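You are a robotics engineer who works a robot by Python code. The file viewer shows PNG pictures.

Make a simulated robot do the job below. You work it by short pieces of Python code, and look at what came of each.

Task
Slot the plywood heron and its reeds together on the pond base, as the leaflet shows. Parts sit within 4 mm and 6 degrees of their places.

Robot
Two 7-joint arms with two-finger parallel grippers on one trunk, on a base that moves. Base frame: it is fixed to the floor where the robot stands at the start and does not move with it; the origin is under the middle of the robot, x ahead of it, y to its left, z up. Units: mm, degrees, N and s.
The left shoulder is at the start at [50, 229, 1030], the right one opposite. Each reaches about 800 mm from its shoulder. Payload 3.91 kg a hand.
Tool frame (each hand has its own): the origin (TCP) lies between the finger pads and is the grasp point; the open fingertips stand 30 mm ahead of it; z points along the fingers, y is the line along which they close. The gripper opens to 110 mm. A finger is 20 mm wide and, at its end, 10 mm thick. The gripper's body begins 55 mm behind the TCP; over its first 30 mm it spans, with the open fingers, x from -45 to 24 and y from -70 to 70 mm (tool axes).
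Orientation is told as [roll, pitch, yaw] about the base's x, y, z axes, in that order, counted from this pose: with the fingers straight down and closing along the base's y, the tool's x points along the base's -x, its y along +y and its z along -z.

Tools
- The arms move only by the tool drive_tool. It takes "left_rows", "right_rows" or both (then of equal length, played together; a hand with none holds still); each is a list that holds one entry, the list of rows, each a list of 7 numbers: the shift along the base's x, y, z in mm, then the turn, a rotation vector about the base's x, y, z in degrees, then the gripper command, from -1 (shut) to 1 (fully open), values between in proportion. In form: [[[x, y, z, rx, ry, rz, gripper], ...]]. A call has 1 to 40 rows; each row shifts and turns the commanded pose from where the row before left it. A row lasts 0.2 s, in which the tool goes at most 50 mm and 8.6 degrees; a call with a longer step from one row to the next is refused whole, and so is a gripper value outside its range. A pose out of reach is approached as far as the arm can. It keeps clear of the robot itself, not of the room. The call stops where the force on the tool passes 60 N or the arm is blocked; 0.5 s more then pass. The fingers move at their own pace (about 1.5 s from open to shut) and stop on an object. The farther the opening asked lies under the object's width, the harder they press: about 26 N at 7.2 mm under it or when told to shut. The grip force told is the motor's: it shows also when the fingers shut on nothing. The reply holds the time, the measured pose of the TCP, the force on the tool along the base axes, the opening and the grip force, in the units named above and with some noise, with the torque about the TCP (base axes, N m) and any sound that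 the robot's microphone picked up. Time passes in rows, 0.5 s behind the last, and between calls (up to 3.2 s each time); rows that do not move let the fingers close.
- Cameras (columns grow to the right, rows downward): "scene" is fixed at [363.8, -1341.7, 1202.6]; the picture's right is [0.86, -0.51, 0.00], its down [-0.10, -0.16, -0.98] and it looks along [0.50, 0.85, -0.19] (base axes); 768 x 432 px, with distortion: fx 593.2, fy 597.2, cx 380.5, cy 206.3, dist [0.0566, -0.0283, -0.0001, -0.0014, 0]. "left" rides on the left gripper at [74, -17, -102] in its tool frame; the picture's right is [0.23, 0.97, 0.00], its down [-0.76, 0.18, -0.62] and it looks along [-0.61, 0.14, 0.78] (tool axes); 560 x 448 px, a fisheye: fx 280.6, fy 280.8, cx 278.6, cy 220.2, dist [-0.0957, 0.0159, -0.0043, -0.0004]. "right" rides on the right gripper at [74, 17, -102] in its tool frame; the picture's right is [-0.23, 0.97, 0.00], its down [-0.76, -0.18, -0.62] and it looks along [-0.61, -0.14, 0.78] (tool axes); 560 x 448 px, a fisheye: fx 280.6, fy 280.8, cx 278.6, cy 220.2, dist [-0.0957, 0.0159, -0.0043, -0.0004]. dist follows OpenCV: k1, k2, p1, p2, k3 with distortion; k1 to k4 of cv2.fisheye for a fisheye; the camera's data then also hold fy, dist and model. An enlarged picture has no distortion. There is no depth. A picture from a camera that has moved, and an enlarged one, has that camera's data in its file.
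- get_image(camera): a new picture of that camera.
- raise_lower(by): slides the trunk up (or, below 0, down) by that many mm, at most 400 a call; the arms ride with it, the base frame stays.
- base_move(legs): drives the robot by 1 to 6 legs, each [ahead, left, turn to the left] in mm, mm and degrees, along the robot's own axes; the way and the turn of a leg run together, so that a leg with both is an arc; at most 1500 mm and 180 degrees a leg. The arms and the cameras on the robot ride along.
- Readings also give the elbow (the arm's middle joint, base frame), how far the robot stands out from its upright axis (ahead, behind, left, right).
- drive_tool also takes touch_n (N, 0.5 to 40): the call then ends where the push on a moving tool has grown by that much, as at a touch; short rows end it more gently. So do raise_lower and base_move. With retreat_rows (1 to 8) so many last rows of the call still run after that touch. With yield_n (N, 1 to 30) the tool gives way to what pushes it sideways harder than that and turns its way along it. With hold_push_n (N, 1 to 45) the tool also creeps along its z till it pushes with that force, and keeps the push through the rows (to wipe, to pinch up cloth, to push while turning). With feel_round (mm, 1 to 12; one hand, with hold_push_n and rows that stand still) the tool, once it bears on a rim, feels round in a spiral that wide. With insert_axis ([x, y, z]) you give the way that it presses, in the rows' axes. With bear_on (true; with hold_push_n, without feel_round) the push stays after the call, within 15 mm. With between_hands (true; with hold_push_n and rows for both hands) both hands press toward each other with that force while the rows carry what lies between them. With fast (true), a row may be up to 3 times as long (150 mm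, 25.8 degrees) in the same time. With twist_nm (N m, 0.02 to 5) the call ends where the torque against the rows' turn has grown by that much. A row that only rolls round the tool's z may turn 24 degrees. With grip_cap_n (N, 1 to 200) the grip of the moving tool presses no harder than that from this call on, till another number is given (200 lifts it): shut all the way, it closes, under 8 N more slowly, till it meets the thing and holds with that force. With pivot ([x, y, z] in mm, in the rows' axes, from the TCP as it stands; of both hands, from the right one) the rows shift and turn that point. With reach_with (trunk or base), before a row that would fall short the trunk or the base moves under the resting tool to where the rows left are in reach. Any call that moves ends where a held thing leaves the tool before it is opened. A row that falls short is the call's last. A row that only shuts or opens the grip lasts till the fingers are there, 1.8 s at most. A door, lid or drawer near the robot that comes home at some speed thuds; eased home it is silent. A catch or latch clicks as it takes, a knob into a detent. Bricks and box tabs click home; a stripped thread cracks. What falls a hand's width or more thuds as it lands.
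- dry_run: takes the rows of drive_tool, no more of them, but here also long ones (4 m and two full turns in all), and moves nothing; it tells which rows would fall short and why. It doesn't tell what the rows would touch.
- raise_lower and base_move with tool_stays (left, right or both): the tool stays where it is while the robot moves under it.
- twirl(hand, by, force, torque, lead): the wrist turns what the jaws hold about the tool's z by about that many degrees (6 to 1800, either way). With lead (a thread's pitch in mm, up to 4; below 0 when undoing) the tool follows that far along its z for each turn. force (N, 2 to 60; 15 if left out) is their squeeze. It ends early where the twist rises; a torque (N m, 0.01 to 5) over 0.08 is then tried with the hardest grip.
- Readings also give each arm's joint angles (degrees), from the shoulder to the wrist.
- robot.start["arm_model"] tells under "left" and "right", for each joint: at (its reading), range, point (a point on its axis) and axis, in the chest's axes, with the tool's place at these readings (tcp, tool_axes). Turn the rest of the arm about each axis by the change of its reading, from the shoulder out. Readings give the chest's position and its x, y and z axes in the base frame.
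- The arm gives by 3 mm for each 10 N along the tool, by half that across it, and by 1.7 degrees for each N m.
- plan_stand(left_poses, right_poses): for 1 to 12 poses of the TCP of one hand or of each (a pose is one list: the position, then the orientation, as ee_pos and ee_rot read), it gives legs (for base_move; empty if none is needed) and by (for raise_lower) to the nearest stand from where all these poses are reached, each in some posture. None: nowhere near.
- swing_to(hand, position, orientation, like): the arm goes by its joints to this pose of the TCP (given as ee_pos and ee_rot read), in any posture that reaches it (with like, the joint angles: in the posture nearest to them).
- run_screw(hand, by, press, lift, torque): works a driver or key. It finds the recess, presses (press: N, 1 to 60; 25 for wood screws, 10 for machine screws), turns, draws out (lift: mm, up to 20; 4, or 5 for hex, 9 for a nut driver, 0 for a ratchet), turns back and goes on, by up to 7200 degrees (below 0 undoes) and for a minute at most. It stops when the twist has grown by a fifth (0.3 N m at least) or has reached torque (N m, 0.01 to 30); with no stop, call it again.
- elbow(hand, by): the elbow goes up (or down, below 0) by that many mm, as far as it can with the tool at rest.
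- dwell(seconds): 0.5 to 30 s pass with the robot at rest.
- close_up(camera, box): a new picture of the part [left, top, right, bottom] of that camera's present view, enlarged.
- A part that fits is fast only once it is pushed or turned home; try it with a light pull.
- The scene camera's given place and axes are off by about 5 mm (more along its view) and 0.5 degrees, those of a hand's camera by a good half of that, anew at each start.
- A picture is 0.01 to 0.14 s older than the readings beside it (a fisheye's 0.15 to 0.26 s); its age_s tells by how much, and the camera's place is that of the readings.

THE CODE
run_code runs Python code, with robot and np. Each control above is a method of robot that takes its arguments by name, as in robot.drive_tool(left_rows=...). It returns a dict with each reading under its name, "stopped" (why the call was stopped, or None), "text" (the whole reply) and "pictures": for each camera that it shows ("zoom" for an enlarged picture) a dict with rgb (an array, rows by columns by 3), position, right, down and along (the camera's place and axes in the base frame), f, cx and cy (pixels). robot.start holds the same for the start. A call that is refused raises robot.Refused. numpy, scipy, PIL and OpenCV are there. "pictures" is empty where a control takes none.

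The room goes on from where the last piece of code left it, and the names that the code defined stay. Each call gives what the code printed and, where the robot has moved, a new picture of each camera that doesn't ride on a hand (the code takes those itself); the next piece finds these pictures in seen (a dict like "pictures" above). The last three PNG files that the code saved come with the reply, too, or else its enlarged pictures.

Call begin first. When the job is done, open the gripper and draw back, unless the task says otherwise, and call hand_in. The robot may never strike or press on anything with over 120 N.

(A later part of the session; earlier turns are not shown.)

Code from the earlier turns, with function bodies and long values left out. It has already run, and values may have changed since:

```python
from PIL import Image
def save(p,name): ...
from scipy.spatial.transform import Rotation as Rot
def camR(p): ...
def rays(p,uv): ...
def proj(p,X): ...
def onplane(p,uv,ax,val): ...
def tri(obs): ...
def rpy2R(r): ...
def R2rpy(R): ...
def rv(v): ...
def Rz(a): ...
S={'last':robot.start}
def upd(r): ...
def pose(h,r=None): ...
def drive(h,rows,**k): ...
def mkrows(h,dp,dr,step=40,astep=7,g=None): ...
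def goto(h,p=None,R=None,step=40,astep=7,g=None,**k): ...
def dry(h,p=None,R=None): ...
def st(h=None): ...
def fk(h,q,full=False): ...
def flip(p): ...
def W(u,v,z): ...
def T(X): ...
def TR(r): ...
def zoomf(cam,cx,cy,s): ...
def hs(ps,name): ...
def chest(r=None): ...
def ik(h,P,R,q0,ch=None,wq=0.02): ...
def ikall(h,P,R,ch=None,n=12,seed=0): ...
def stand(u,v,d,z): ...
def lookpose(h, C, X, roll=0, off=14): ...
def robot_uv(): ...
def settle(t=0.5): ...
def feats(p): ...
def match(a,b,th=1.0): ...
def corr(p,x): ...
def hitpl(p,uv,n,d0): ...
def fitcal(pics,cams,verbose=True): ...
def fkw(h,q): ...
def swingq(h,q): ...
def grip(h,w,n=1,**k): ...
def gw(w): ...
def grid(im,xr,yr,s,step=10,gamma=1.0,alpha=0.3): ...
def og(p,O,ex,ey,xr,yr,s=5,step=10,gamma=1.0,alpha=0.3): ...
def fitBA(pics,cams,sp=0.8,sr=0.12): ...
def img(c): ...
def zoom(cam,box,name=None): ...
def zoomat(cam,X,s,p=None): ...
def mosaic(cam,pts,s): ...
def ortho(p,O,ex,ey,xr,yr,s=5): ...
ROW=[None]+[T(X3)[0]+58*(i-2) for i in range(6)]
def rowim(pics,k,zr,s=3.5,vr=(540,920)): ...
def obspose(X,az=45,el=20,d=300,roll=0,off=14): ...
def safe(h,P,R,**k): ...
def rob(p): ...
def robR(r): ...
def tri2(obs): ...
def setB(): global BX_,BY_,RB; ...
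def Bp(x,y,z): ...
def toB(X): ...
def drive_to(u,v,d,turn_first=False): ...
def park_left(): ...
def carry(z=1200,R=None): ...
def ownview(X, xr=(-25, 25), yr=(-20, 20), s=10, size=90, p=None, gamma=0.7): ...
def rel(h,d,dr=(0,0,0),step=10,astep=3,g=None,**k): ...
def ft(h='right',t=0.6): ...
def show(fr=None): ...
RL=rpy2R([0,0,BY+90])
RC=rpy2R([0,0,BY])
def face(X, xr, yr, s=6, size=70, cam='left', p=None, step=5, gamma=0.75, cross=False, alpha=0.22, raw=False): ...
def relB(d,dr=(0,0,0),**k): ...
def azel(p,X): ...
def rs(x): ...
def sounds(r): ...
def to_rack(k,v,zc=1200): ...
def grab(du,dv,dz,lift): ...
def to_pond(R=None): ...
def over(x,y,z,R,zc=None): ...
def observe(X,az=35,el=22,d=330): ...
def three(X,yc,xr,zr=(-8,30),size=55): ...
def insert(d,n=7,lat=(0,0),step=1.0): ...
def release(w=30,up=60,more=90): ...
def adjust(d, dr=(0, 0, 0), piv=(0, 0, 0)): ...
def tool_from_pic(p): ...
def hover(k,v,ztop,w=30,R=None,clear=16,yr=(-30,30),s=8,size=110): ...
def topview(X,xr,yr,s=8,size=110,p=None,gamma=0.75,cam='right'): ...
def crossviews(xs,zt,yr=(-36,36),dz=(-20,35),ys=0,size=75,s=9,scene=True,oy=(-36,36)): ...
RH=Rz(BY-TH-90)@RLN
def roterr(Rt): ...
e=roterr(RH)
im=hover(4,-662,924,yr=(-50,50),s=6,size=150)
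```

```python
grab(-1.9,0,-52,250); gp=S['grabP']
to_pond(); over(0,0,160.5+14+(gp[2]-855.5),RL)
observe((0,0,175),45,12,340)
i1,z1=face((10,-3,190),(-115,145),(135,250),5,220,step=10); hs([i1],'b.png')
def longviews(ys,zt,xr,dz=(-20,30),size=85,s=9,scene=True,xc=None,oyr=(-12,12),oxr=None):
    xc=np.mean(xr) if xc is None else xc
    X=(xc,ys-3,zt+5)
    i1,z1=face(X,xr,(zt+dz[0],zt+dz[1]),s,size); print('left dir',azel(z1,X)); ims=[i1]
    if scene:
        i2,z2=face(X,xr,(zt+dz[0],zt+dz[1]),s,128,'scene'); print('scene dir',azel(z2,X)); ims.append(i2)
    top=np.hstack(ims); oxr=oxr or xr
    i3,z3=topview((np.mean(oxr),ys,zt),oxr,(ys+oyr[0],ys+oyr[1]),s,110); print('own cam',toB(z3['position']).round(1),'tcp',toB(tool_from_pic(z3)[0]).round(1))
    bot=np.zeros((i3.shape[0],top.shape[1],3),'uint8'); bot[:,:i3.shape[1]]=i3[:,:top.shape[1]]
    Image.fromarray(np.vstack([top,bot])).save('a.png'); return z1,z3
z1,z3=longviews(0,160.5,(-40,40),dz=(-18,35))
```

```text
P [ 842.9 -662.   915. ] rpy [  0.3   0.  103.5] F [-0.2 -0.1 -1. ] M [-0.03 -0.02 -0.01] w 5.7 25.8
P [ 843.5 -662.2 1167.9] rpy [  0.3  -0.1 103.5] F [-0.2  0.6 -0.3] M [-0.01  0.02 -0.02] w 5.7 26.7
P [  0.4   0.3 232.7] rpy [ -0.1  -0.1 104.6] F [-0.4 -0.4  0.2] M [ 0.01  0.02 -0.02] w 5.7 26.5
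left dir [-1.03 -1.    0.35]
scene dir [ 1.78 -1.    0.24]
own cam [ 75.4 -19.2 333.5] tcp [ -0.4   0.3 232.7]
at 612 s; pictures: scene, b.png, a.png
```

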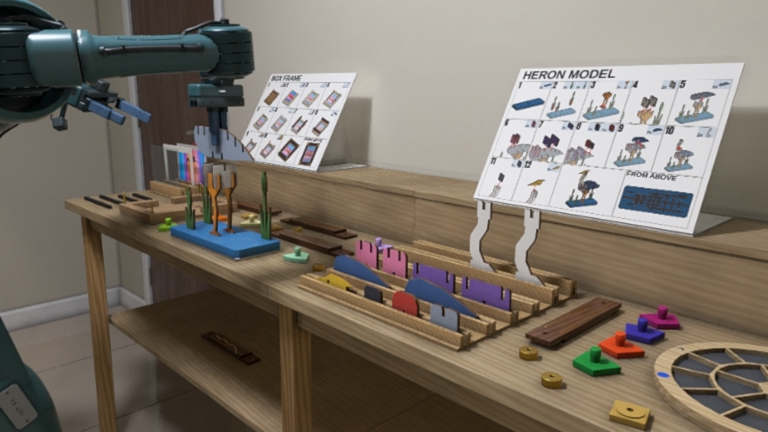

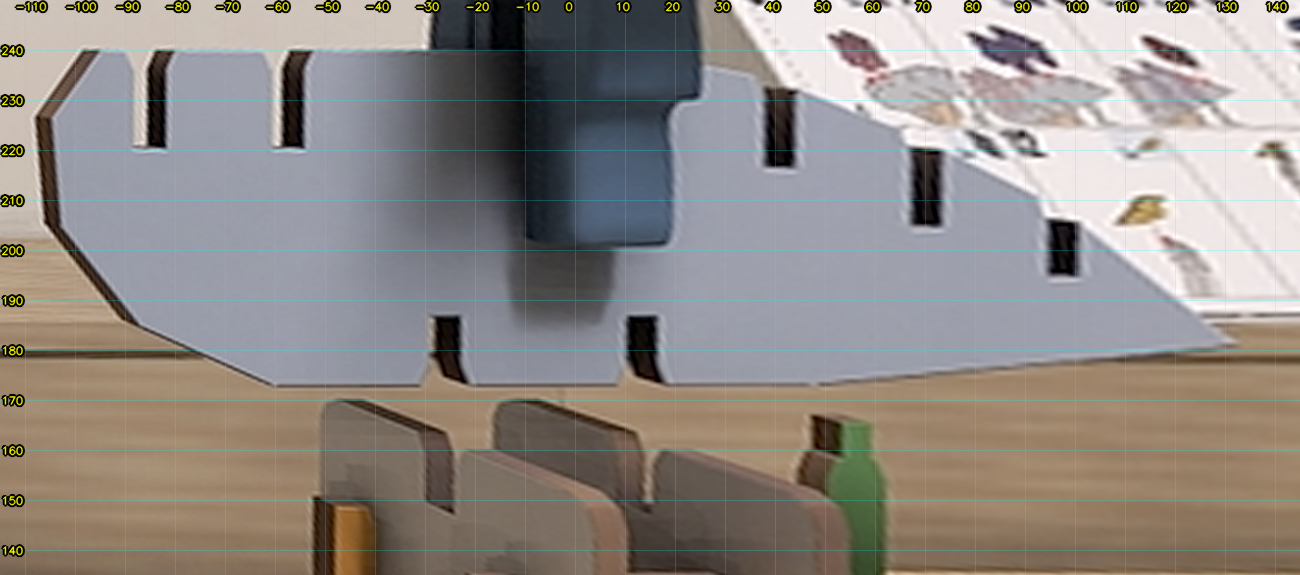

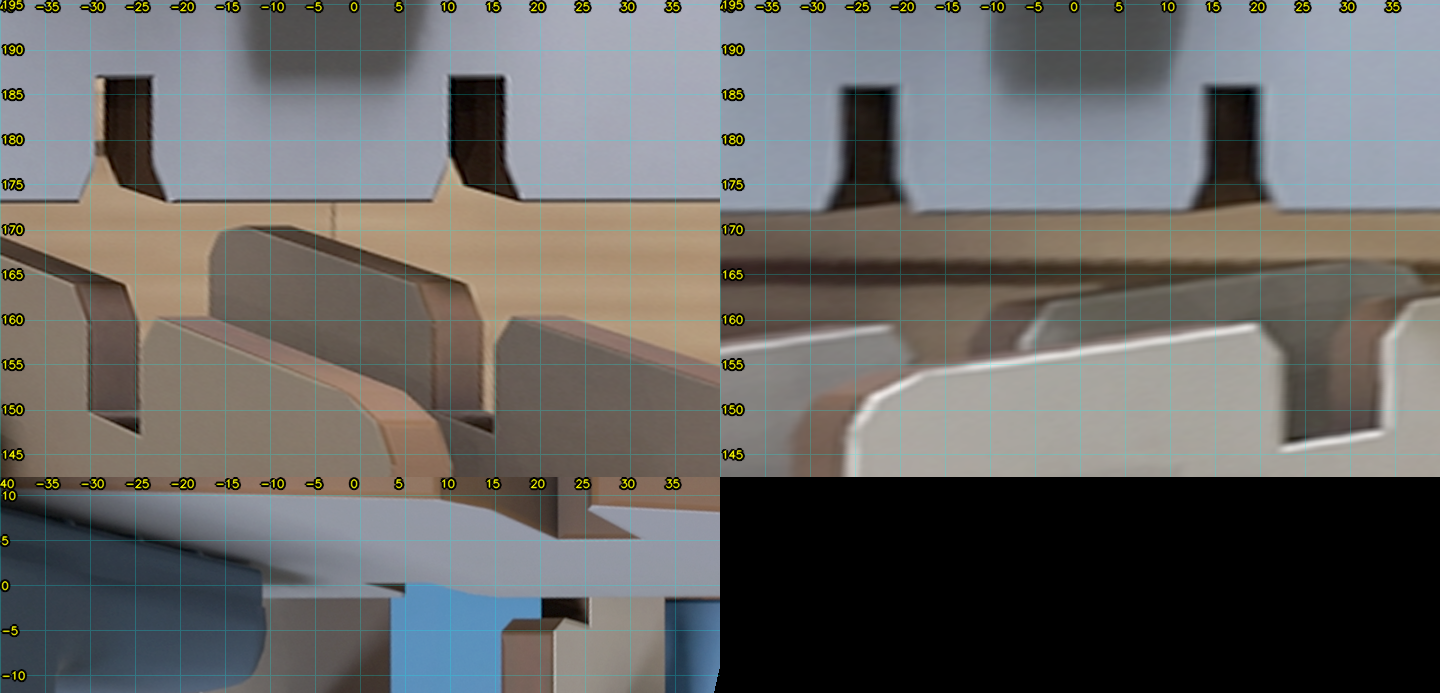

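```python
e=roterr(RL); print(e)
adjust((4.1,-0.6,-9.5),(e[0],0,e[2]),(0,0,-60))
z1,z3=longviews(0,160.5,(-40,40),dz=(-18,22))
```

```text
[-0.1  -0.1  -0.33]
P [  4.1  -0.4 222.9] rpy [ -0.1  -0.1 103.9] F [-0.6  0.7 -0.1] M [0.02 0.04 0.01] w 5.7 26.3
left dir [-1.03 -1.    0.35]
scene dir [ 1.78 -1.    0.24]
own cam [ 80.5 -20.3 324.4] tcp [  5.   -0.1 223.6]
at 615 s; pictures: scene, a.png
```

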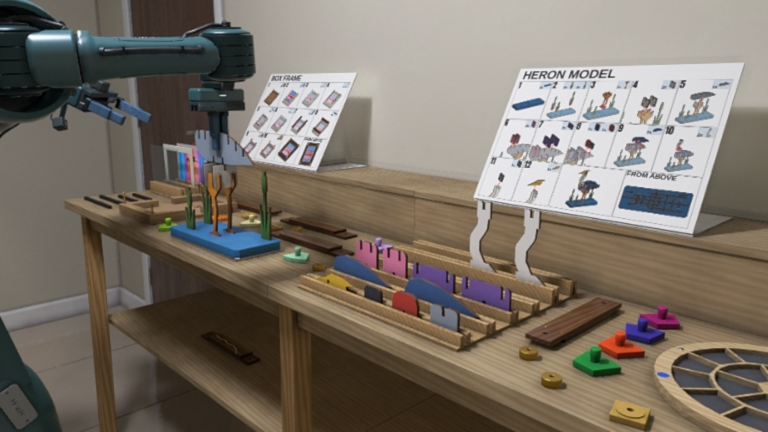

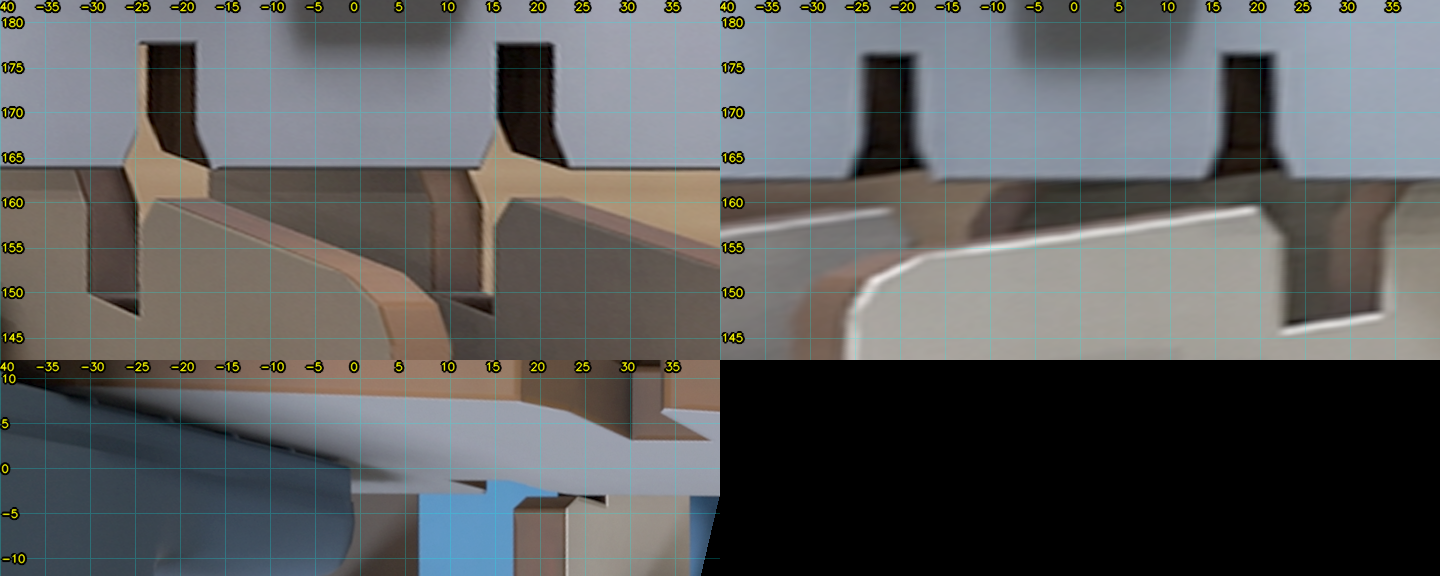

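```python
insert(34,n=5,lat=(0.2,0.4))
i1,z1=face((10,-3,160),(-110,150),(100,215),5,220,step=10); hs([i1],'a.png')
```

```text
STOP: stopped in row 34 (right hand): the force on the tool changed by as much as was asked; the commanded pose now lies on the row's line, as far along as the tool got
sank 29.8 []
P [  4.1  -0.4 193.1] rpy [ -0.1  -0.1 103.9] F [ 0.  -0.2  0.4] M [ 0.02  0.04 -0.02] w 5.7 26.1
at 623 s; pictures: scene, a.png
```

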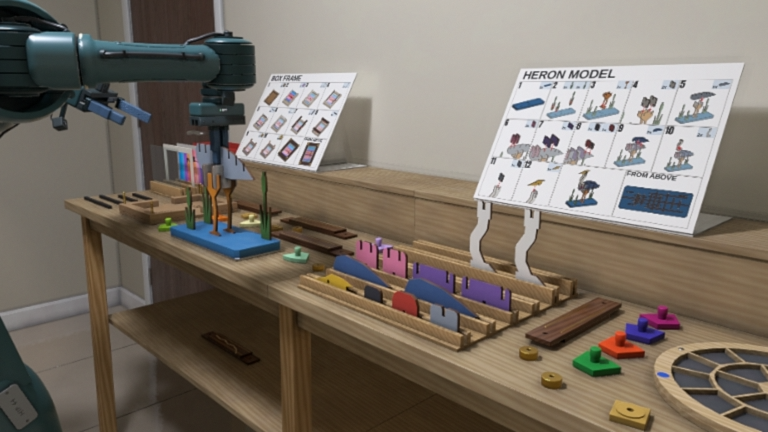

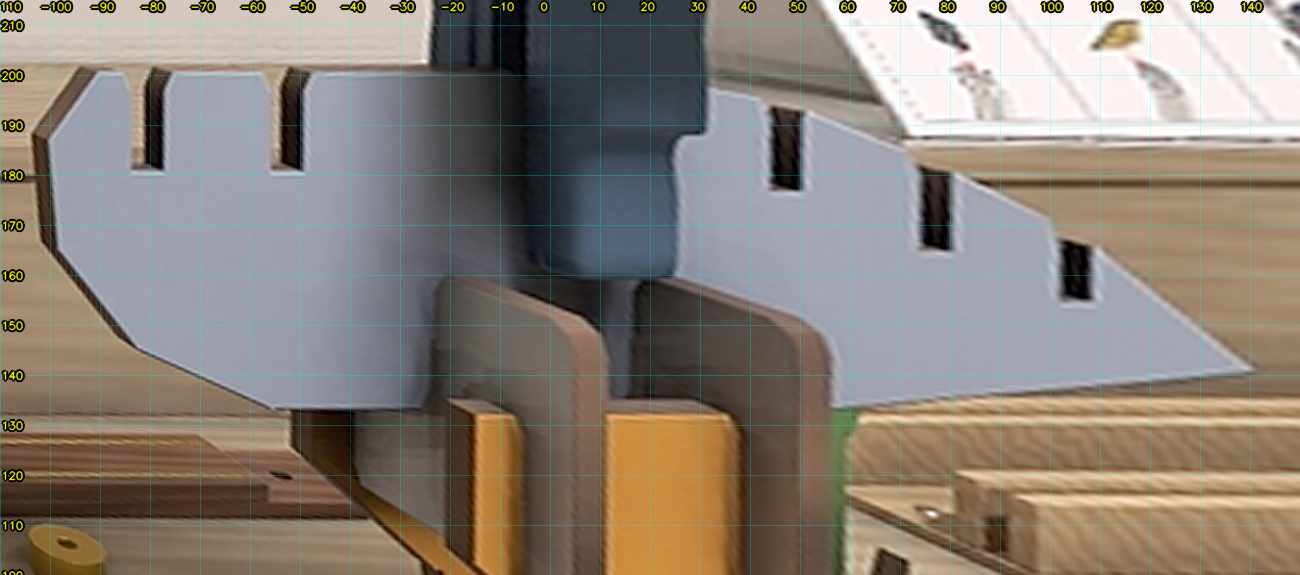

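```python
release(20,50,70)
i1,z1=face((10,-3,160),(-110,150),(100,215),4,220,step=10); hs([i1],'b.png')
ROW[3]=785; to_rack(3,-654.2,1220); im=hover(3,-654.2,916.5,w=26,yr=(-40,40),s=7,size=130); hs([im],'a.png')
```

```text
P [  4.   -0.5 193.1] rpy [ -0.1  -0.1 104. ] F [-0.9  0.1  0.2] M [-0.01  0.04  0.  ] w 19.9 0.1
P [ 785.5 -657.6  964.9] rpy [  0.2  -0.1 103.3] F [ 0.2  0.1 -0.6] M [0.02 0.03 0.01] w 25.7 0.0
[ 784.5  -657.5   964.15]
at 641 s; pictures: scene, b.png, a.png
```

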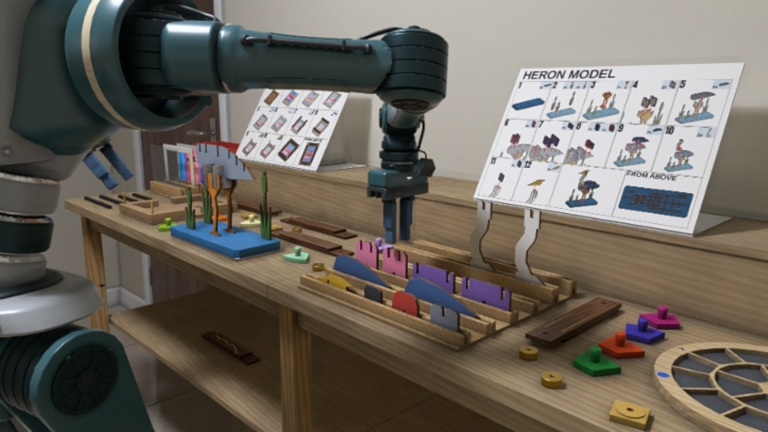

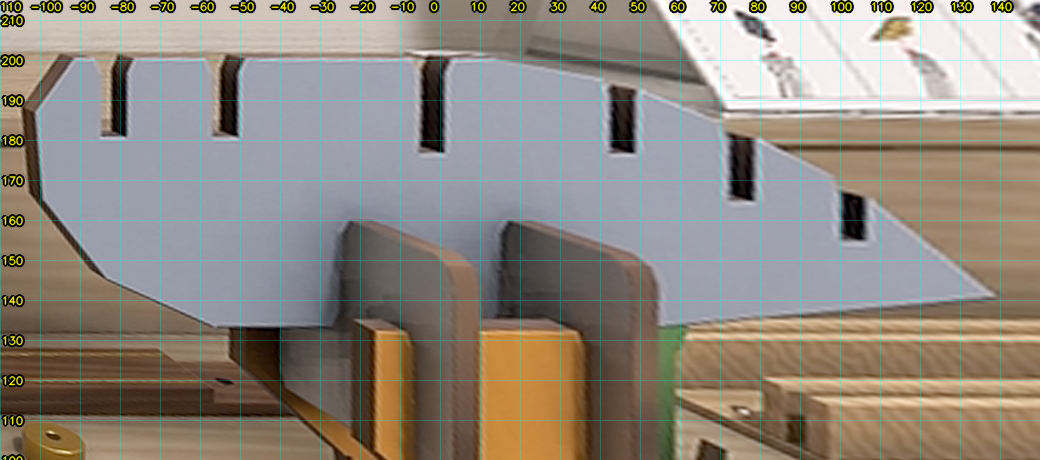

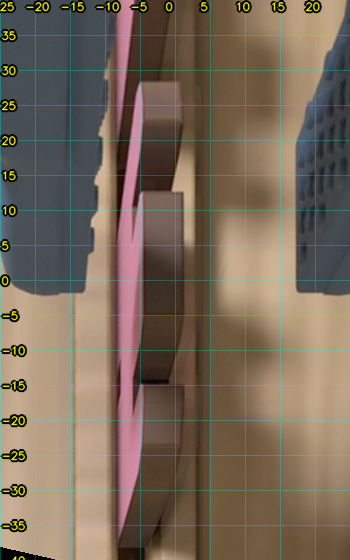

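```python
grab(-1.85,3.8,-34.5,290); gp=S['grabP']
to_pond(); over(-52,0,200.5+6+(gp[2]-855.5),RC)
observe((-52,0,205),50,12,330)
z1,z3=crossviews(-52,200.5,yr=(-32,32),dz=(-24,32),oy=(-28,28))
```

```text
P [ 784.  -653.6  930.2] rpy [  0.1  -0.1 103.3] F [0.5 0.4 0.8] M [-0.04 -0.02 -0.01] w 5.3 26.2
P [ 782.8 -652.7 1220.3] rpy [ -0.1  -0.1 103.4] F [ 1.2 -1.4 -0.3] M [-0.01  0.   -0.01] w 5.3 26.0
P [-52.1  -2.6 278. ] rpy [-0.3  0.1 14.1] F [ 0.3 -0.3 -0.8] M [-0.03  0.01  0.04] w 5.3 26.2
left dir [-1.   -0.82  0.27]
scene dir [ 1.   -0.54  0.1 ]
own cam [-73.7 -78.5 379.7] tcp [-53.4  -3.4 278.6]
at 666 s; pictures: scene, a.png
```

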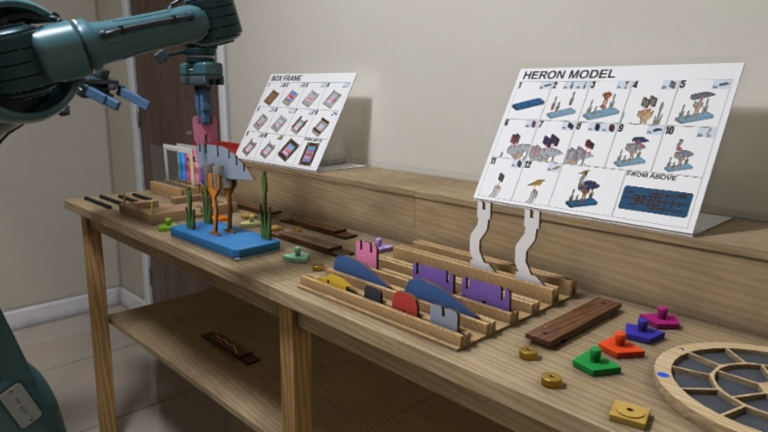

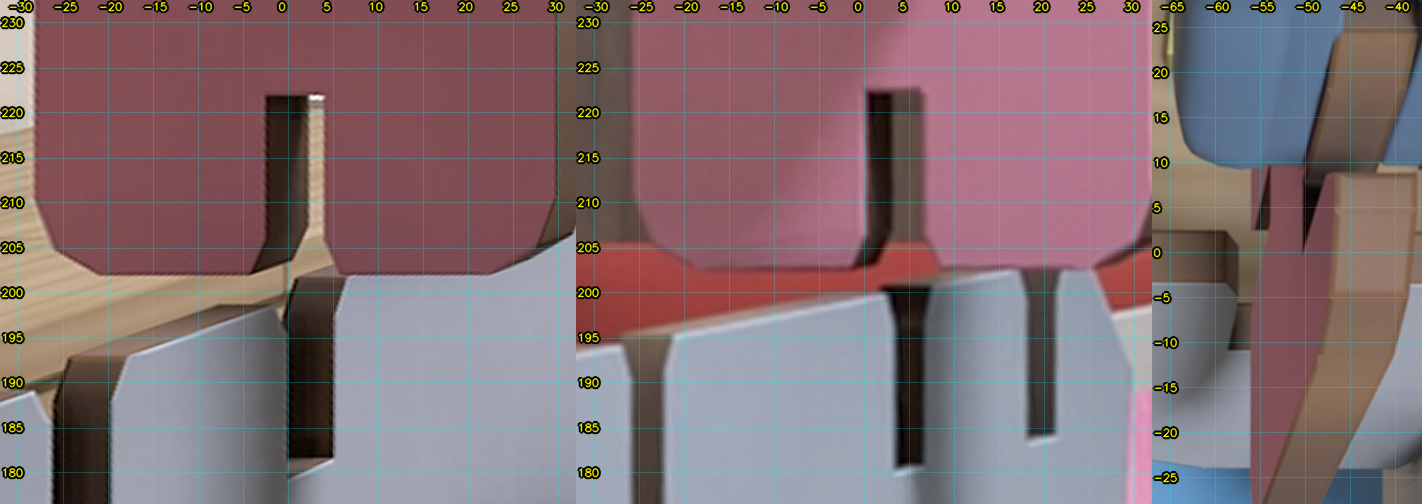

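```python
e=roterr(RC); print(e); st('right')
adjust((-0.7,3.2,0.8),(0,e[1],e[2]),(0,0,-75))
z1,z3=crossviews(-52,200.5,yr=(-20,20),dz=(-24,26),oy=(-25,15))
```

```text
[0.1  0.3  0.17]
right [710.2, 44.3, 1152.1] [-0.3, 0.1, 14.1] F [-0.6, 0.7, 0.1] T [0.01, 0.03, 0.0] w 5.3 26.0 q [106.4, 18.7, -94.8, 80.0, 105.2, -93.6, 70.2] elb [657.7, -248.2, 1321.9]
t 665.7 robot [224.8, -96.0, 23.0] out [546.0, 295.0, 564.0, 372.0] chest [228.3, -96.3, 1236.6]
P [-54.3   0.1 278.8] rpy [-0.3  0.1 14.1] F [ 0.2 -0.4 -0.5] M [ 0.    0.01 -0.03] w 5.3 26.1
left dir [-1.   -0.82  0.27]
scene dir [ 1.   -0.54  0.1 ]
own cam [-73.  -75.4 379.8] tcp [-52.7  -0.2 278.8]
at 667 s; pictures: scene, a.png
```

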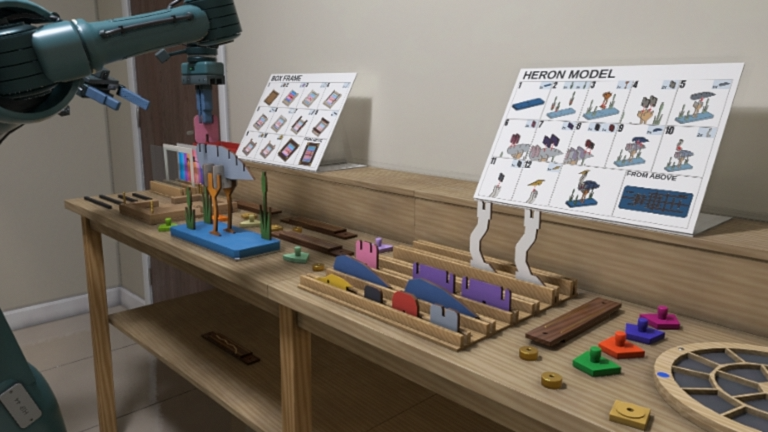

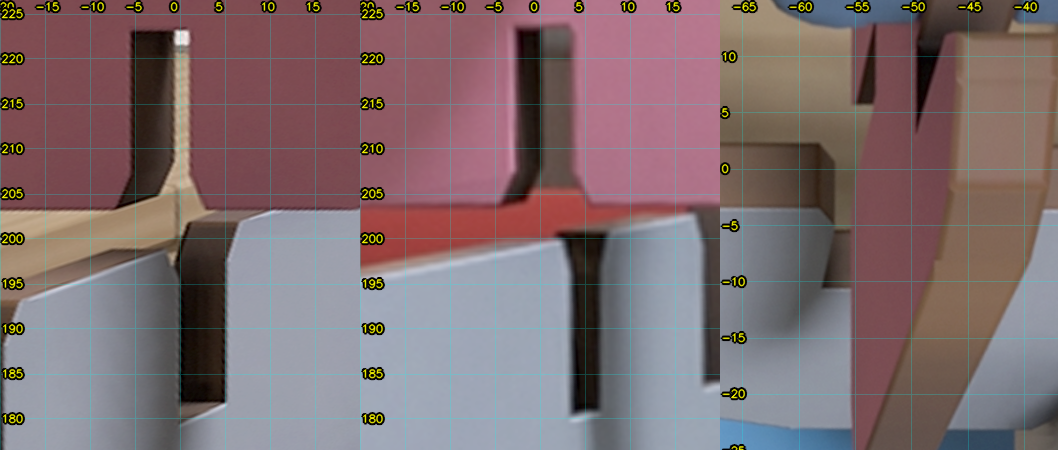

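```python
insert(44.5,n=3,lat=(-0.8,0.1),step=1.2)
z1,z3=crossviews(-52,200.5,yr=(-32,32),dz=(-48,26),s=7,size=90)
```

```text
sank 43.8 []
P [-53.8   0.4 234.8] rpy [-0.3  0.1 14.1] F [-0.4 -0.4  1.8] M [0.01 0.01 0.  ] w 5.3 26.2
left dir [-1.   -0.82  0.27]
scene dir [ 1.   -0.54  0.1 ]
own cam [-74.5 -72.9 335.6] tcp [-54.1   2.4 234.6]
at 676 s; pictures: scene, a.png
```

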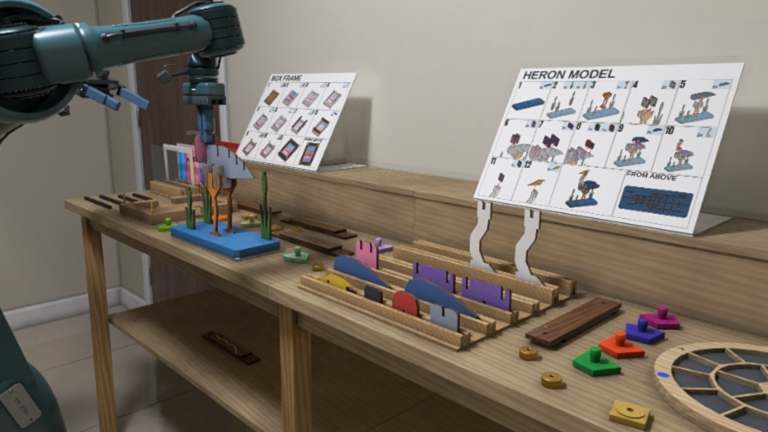

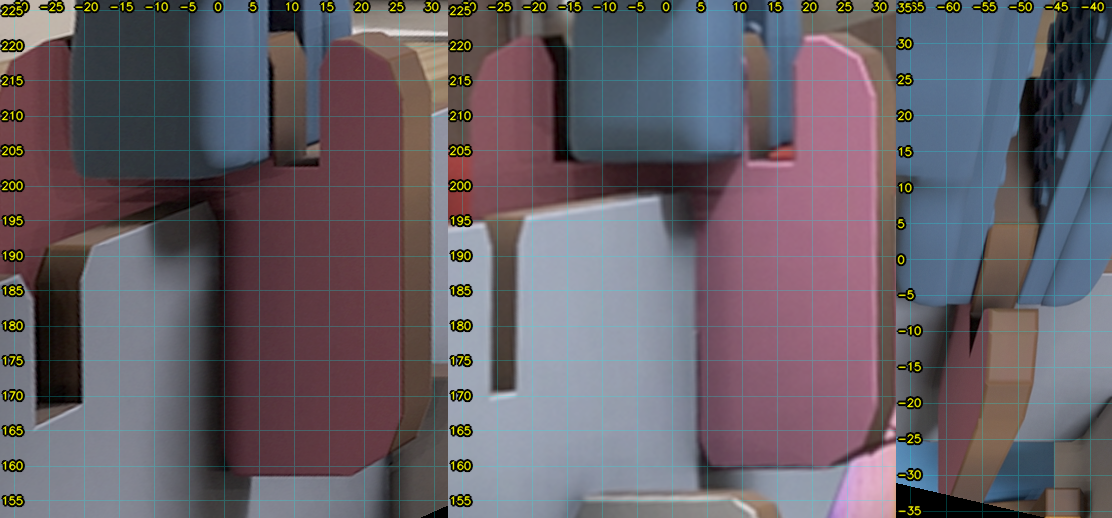

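```python
relB([0,0,1.0],step=0.5); release(16,35,70)
i1,z1=face((10,-3,160),(-110,150),(120,235),4,220,step=10); hs([i1],'b.png')
ROW[3]=783; to_rack(3,-578.7,1220); im=hover(3,-578.7,916.5,w=26,yr=(-40,40),s=7,size=130); hs([im],'a.png')
```

```text
P [-53.6   0.4 234.6] rpy [-0.4  0.1 14.6] F [0.1 0.2 0.2] M [ 0.05 -0.    0.01] w 15.9 0.0
P [ 783.2 -578.3  963.6] rpy [ -0.3   0.1 102.9] F [ 0.4  0.3 -0.3] M [ 0.02 -0.   -0.01] w 26.1 0.0
[ 781.92 -578.81  964.11]
at 694 s; pictures: scene, b.png, a.png
```

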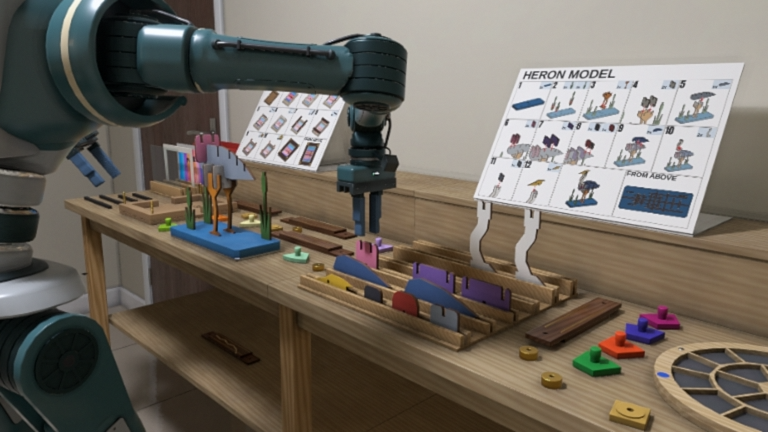

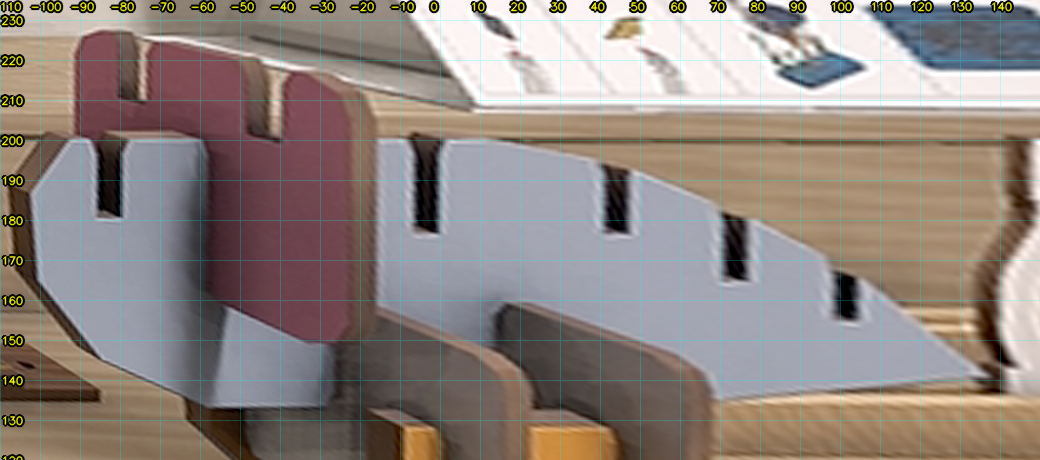

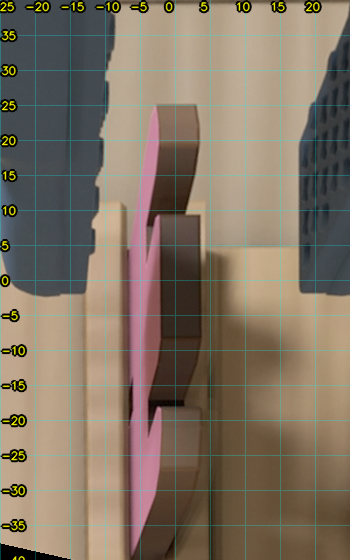

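```python
rel('right',[0,0,0],(0,0,0.4))
grab(0.65,0.55,-33.5,290); gp=S['grabP']
to_pond(); over(-81,0,200.5+7+(gp[2]-856),RC)
observe((-80,0,205),50,12,330)
z1,z3=crossviews(-81,200.5,yr=(-32,32),dz=(-24,32),oy=(-28,28))
```

```text
P [ 783.5 -577.9  929. ] rpy [ -0.2   0.2 103.6] F [-0.5 -0.7  0.2] M [ 0.01 -0.01  0.  ] w 5.0 26.1
P [ 781.4 -577.3 1220.2] rpy [ -0.2   0.2 103.6] F [-0.4  0.3 -0.9] M [-0.07 -0.03 -0.01] w 4.6 26.0
P [-81.1   0.8 279.4] rpy [ 0.4 -0.3 14.1] F [-0.5 -0.7  0.8] M [-0.01  0.03  0.02] w 4.6 25.6
left dir [-1.   -0.83  0.28]
scene dir [ 1.   -0.53  0.1 ]
own cam [-98.8 -76.1 381. ] tcp [-79.9  -0.1 280.2]
at 719 s; pictures: scene, a.png
```

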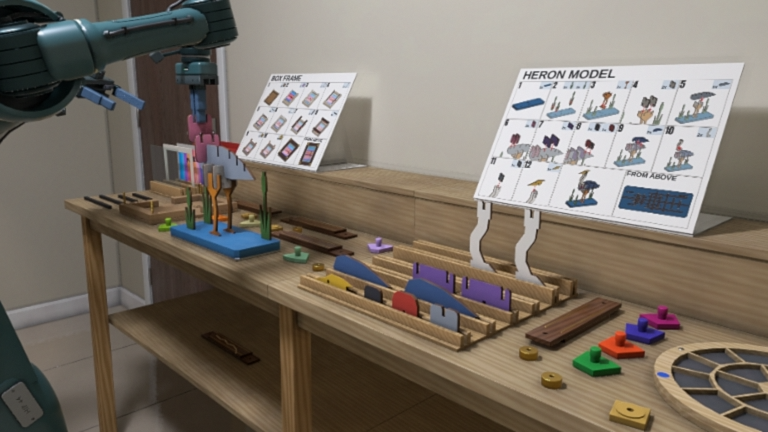

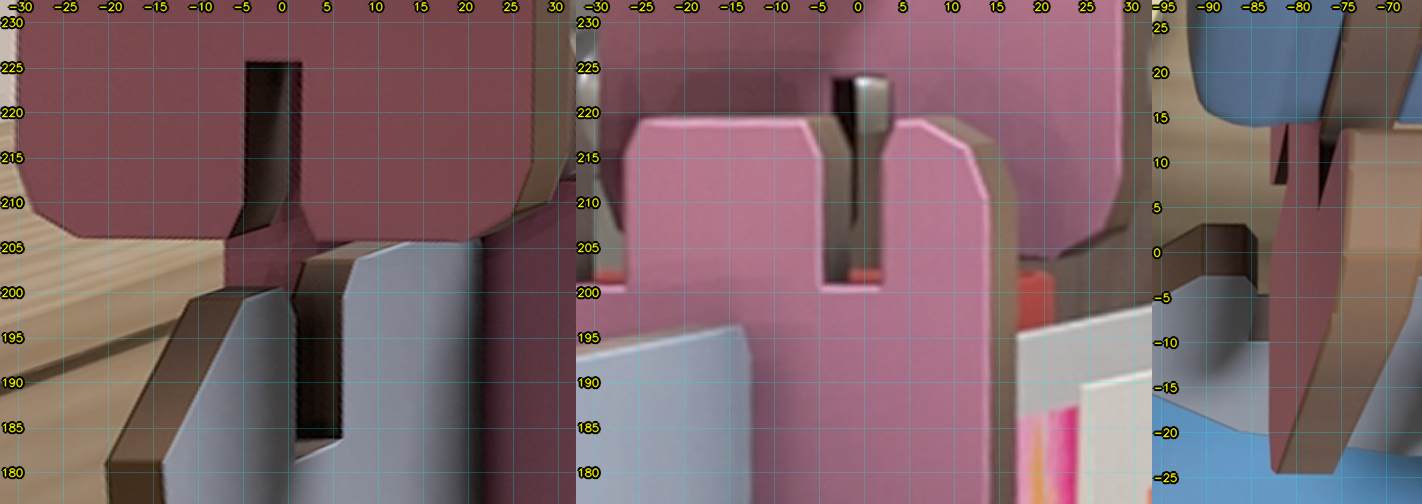

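```python
adjust((-0.6,0,0),(-0.4,0,0),(0,0,-74))
insert(45,n=3,step=1.2)
z1,z3=crossviews(-81,200.5,yr=(-32,32),dz=(-48,26),s=7,size=90,scene=False)
```

```text
P [-81.2   0.2 278.7] rpy [-0.2  0.1 14. ] F [-0.7 -0.2 -0.2] M [-0.01  0.03  0.01] w 4.6 26.4
sank 45.3 []
P [-80.    0.4 233.4] rpy [-0.2  0.1 14. ] F [-0.3 -0.8  0.4] M [ 0.02 -0.    0.02] w 4.6 25.8
left dir [-1.   -0.83  0.28]
own cam [-101.2  -75.   334.7] tcp [-81.6   0.4 233.7]
at 729 s; pictures: scene, a.png
```

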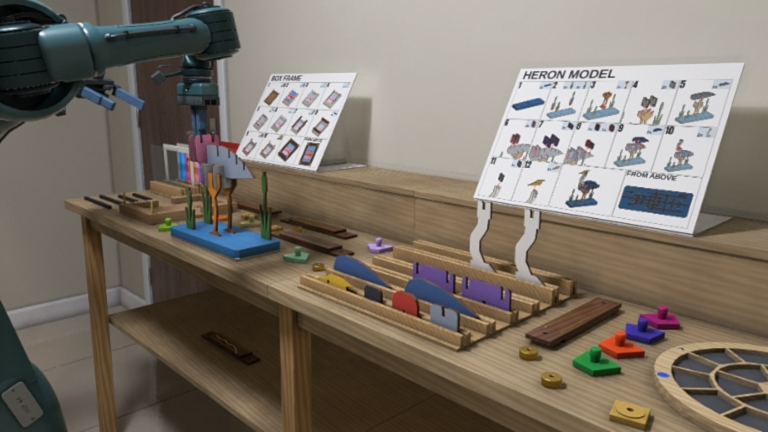

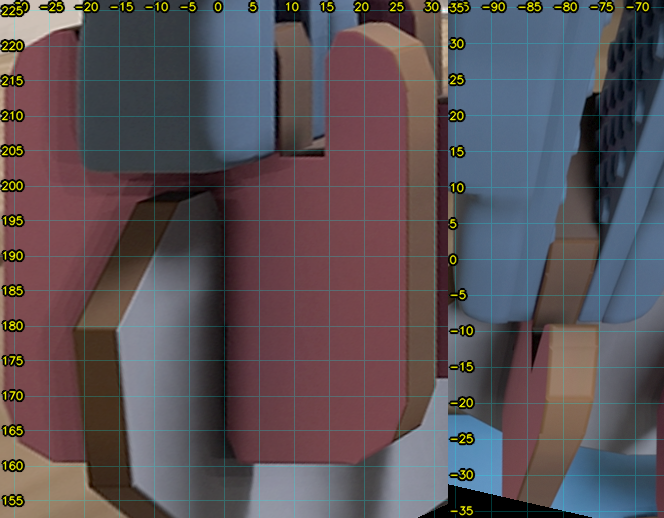

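```python
relB([0,0,1.0],step=0.5); release(14,35,70)
i1,z1=face((10,-3,160),(-110,150),(120,235),4,220,step=10); hs([i1],'b.png')
ROW[3]=783; to_rack(3,-729.7,1220); im=hover(3,-729.7,904.5,w=26,yr=(-60,40),s=6,size=160); hs([im],'a.png')
```

```text
P [-82.    1.  235.1] rpy [-0.2  0.1 14. ] F [0.  1.2 0.6] M [0.02 0.01 0.01] w 13.8 0.1
P [ 781.3 -728.9  950.3] rpy [ -0.1   0.  103.5] F [0.6 0.8 0. ] M [-0.04  0.01 -0.01] w 25.9 0.0
[ 781.02 -729.42  952.12]
at 749 s; pictures: scene, b.png, a.png
```

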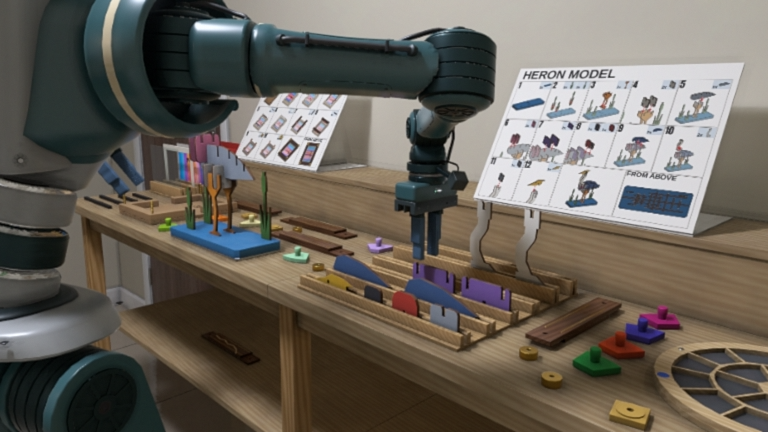

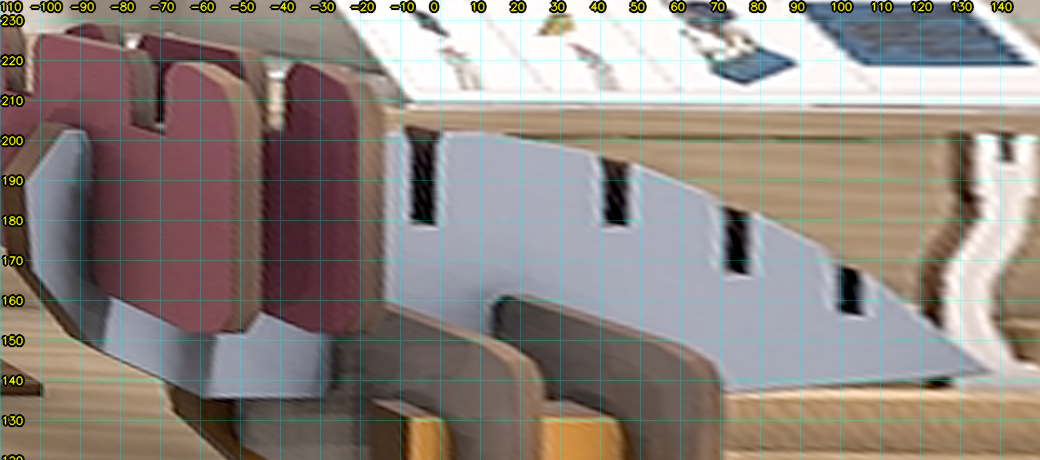

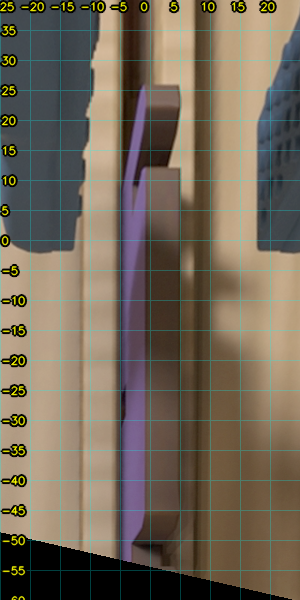

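```python
grab(2.05,0,-42,300); gp=S['grabP']
to_pond(); over(48,17,197+8+(gp[2]-856),RC)
observe((48,0,200),45,12,350)
z1,z3=crossviews(47,195,yr=(-50,50),dz=(-24,40),oy=(-30,26),s=7,size=100)
```

```text
P [ 784.6 -729.   908.5] rpy [  0.3   0.  103.4] F [-4.   0.5  0.5] M [0.02 0.15 0.04] w 5.4 26.2
P [ 786.3 -730.4 1209. ] rpy [ -0.1  -0.1 103.4] F [ 0.4  0.1 -0.9] M [-0.02  0.   -0.03] w 5.4 25.8
P [ 48.3  19.7 260.2] rpy [ 0.2  0.  14.4] F [-0.7  1.3 -0.5] M [-0.03 -0.   -0.01] w 5.4 26.3
left dir [-1.  -1.   0.3]
scene dir [ 1.   -0.59  0.11]
own cam [ 30.3 -56.9 361.8] tcp [ 49.4  18.4 260.6]
at 774 s; pictures: scene, a.png
```

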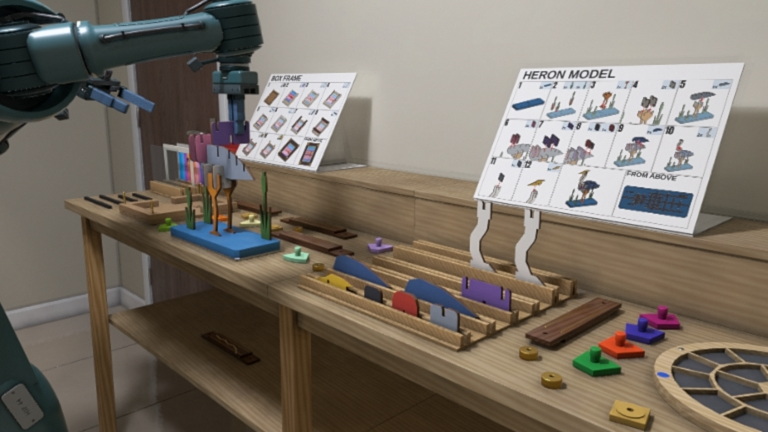

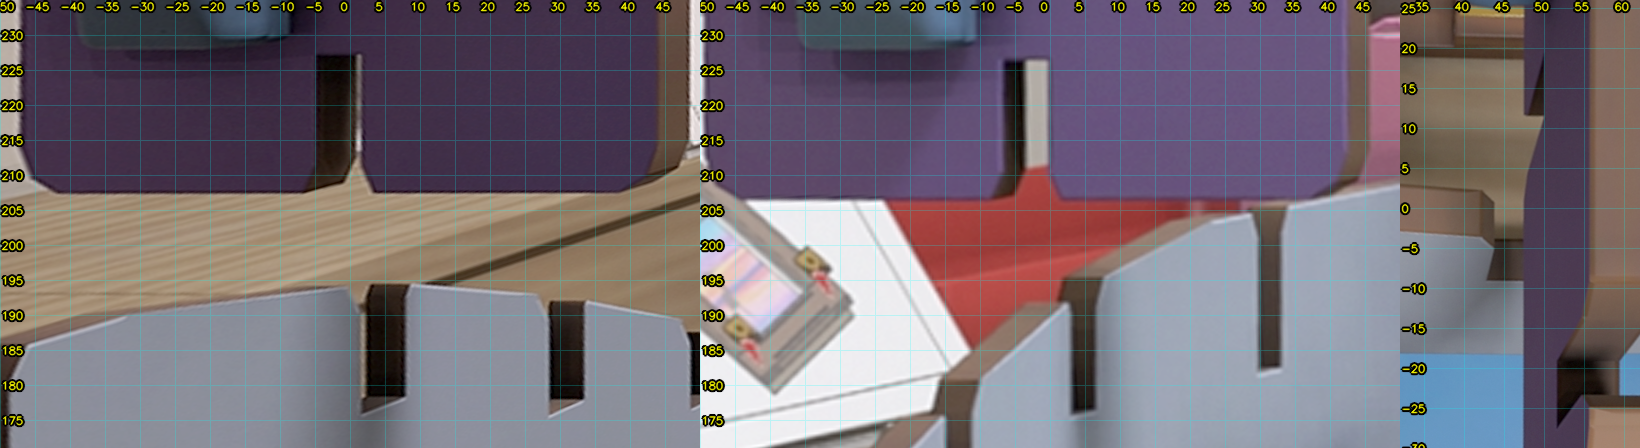

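```python
adjust((-2.0,-2.4,-9))
z1,z3=crossviews(47,195,yr=(-20,20),dz=(-24,26),oy=(-22,18),s=9,size=70)
```

```text
P [ 47.1  18.6 250.8] rpy [ 0.2  0.  14.4] F [ 0.4 -0.4  0.3] M [ 0.01 -0.03 -0.02] w 5.4 26.1
left dir [-1.  -1.   0.3]
scene dir [ 1.   -0.59  0.11]
own cam [ 28.5 -57.8 353.2] tcp [ 47.5  17.5 252. ]
at 776 s; pictures: scene, a.png
```

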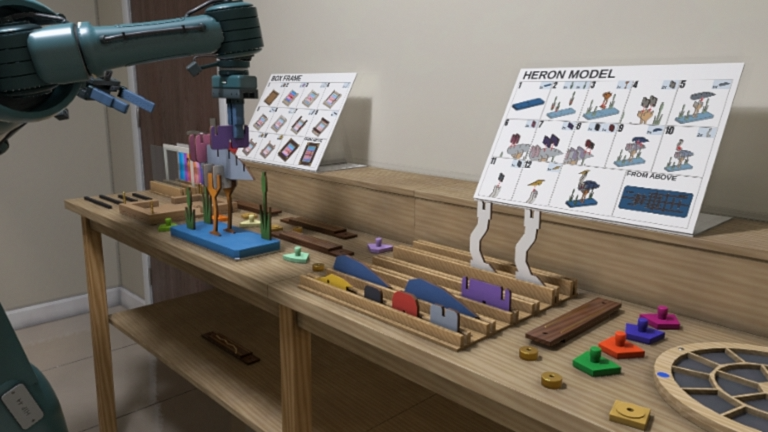

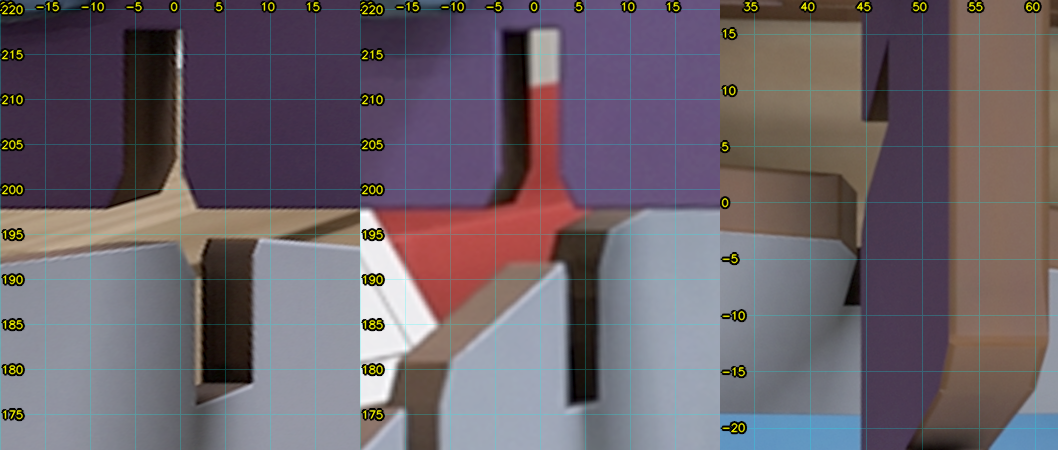

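```python
insert(42.5,n=3,lat=(0.4,-1.3),step=1.2)
z1,z3=crossviews(47,195,yr=(-50,50),dz=(-45,20),s=6,size=100)
```

```text
sank 42.4 []
P [ 46.7  16.6 208.3] rpy [ 0.1  0.1 14.5] F [1.9 0.  2.8] M [-0.02 -0.03  0.02] w 5.4 26.0
left dir [-1.  -1.   0.3]
scene dir [ 1.   -0.59  0.11]
own cam [ 27.9 -59.1 310.6] tcp [ 46.8  16.3 209.4]
at 785 s; pictures: scene, a.png
```

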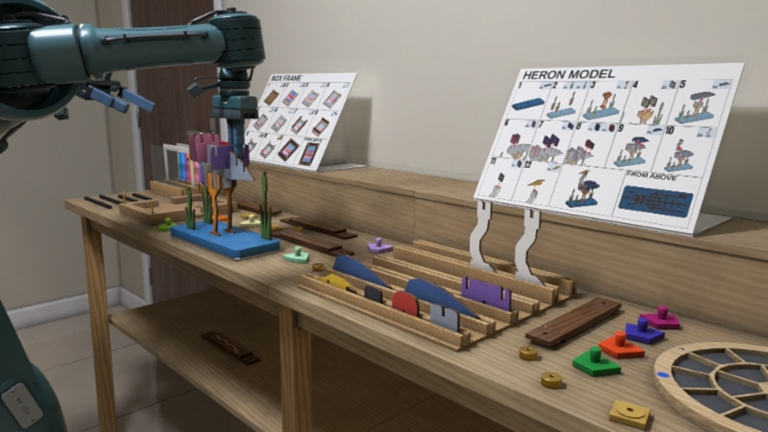

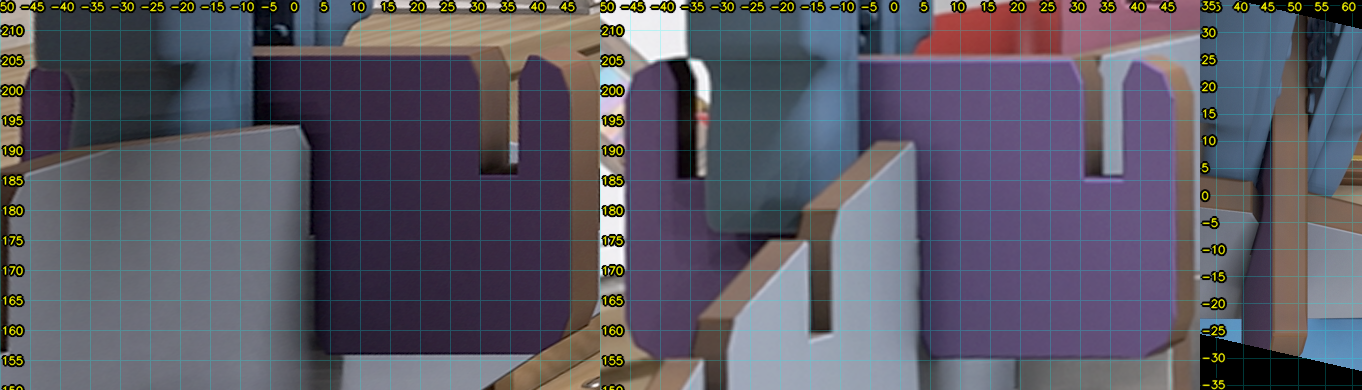

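```python
relB([0.3,0,1.0],step=0.5); release(16,45,70)
ROW[3]=783.5; to_rack(3,-839,1220); im=hover(3,-839,904.5,w=26,yr=(-55,35),s=6,size=170); hs([im],'a.png')
```

```text
P [ 47.9  16.  206.9] rpy [ 0.2  0.1 14.4] F [0.7 0.  0.8] M [ 0.04 -0.    0.02] w 16.3 0.1
P [ 782.6 -840.   951.3] rpy [  0.3  -0.3 103.4] F [-0.6 -0.1 -0.7] M [ 0.02 -0.01  0.  ] w 26.4 0.1
[ 781.96 -840.95  951.44]
at 807 s; pictures: scene, a.png
```

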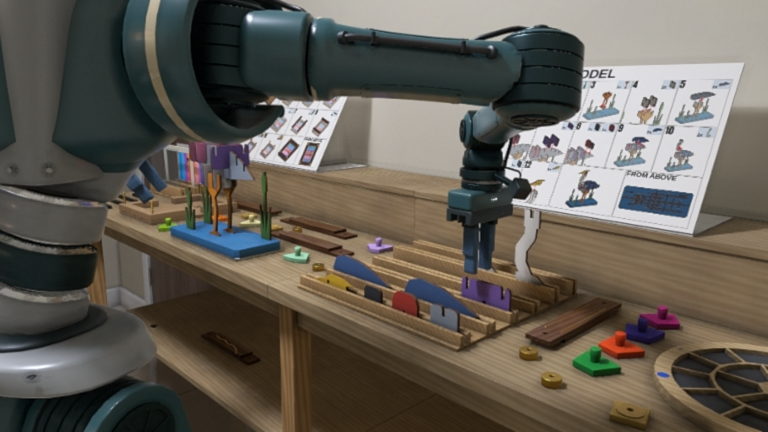

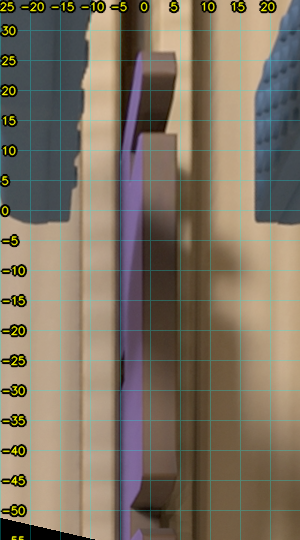

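```python
grab(1.2,1.0,-42,300); gp=S['grabP']
to_pond(); over(-0.5,17,200.5+6+(gp[2]-856),RC)
observe((0,0,205),43,12,340)
z1,z3=crossviews(-1,200.5,yr=(-50,50),dz=(-28,32),oy=(-30,26),s=7,size=100)
```

```text
P [ 785.  -836.5  910.3] rpy [  0.3  -0.1 103.4] F [ 0.2  0.1 -0.4] M [-0.02 -0.01  0.04] w 5.5 25.7
P [ 782.  -835.5 1210.1] rpy [  0.4   0.  103.4] F [-0.3  0.7 -0.7] M [ 0.03  0.02 -0.05] w 5.5 25.8
P [  0.6  16.6 262.6] rpy [-0.2  0.  14.4] F [ 0.5 -0.1 -0.7] M [-0.04  0.01  0.02] w 5.5 26.0
left dir [-1.   -1.05  0.3 ]
scene dir [ 1.   -0.56  0.1 ]
own cam [-18.4 -58.4 363.7] tcp [  1.4  17.  262.7]
at 834 s; pictures: scene, a.png
```

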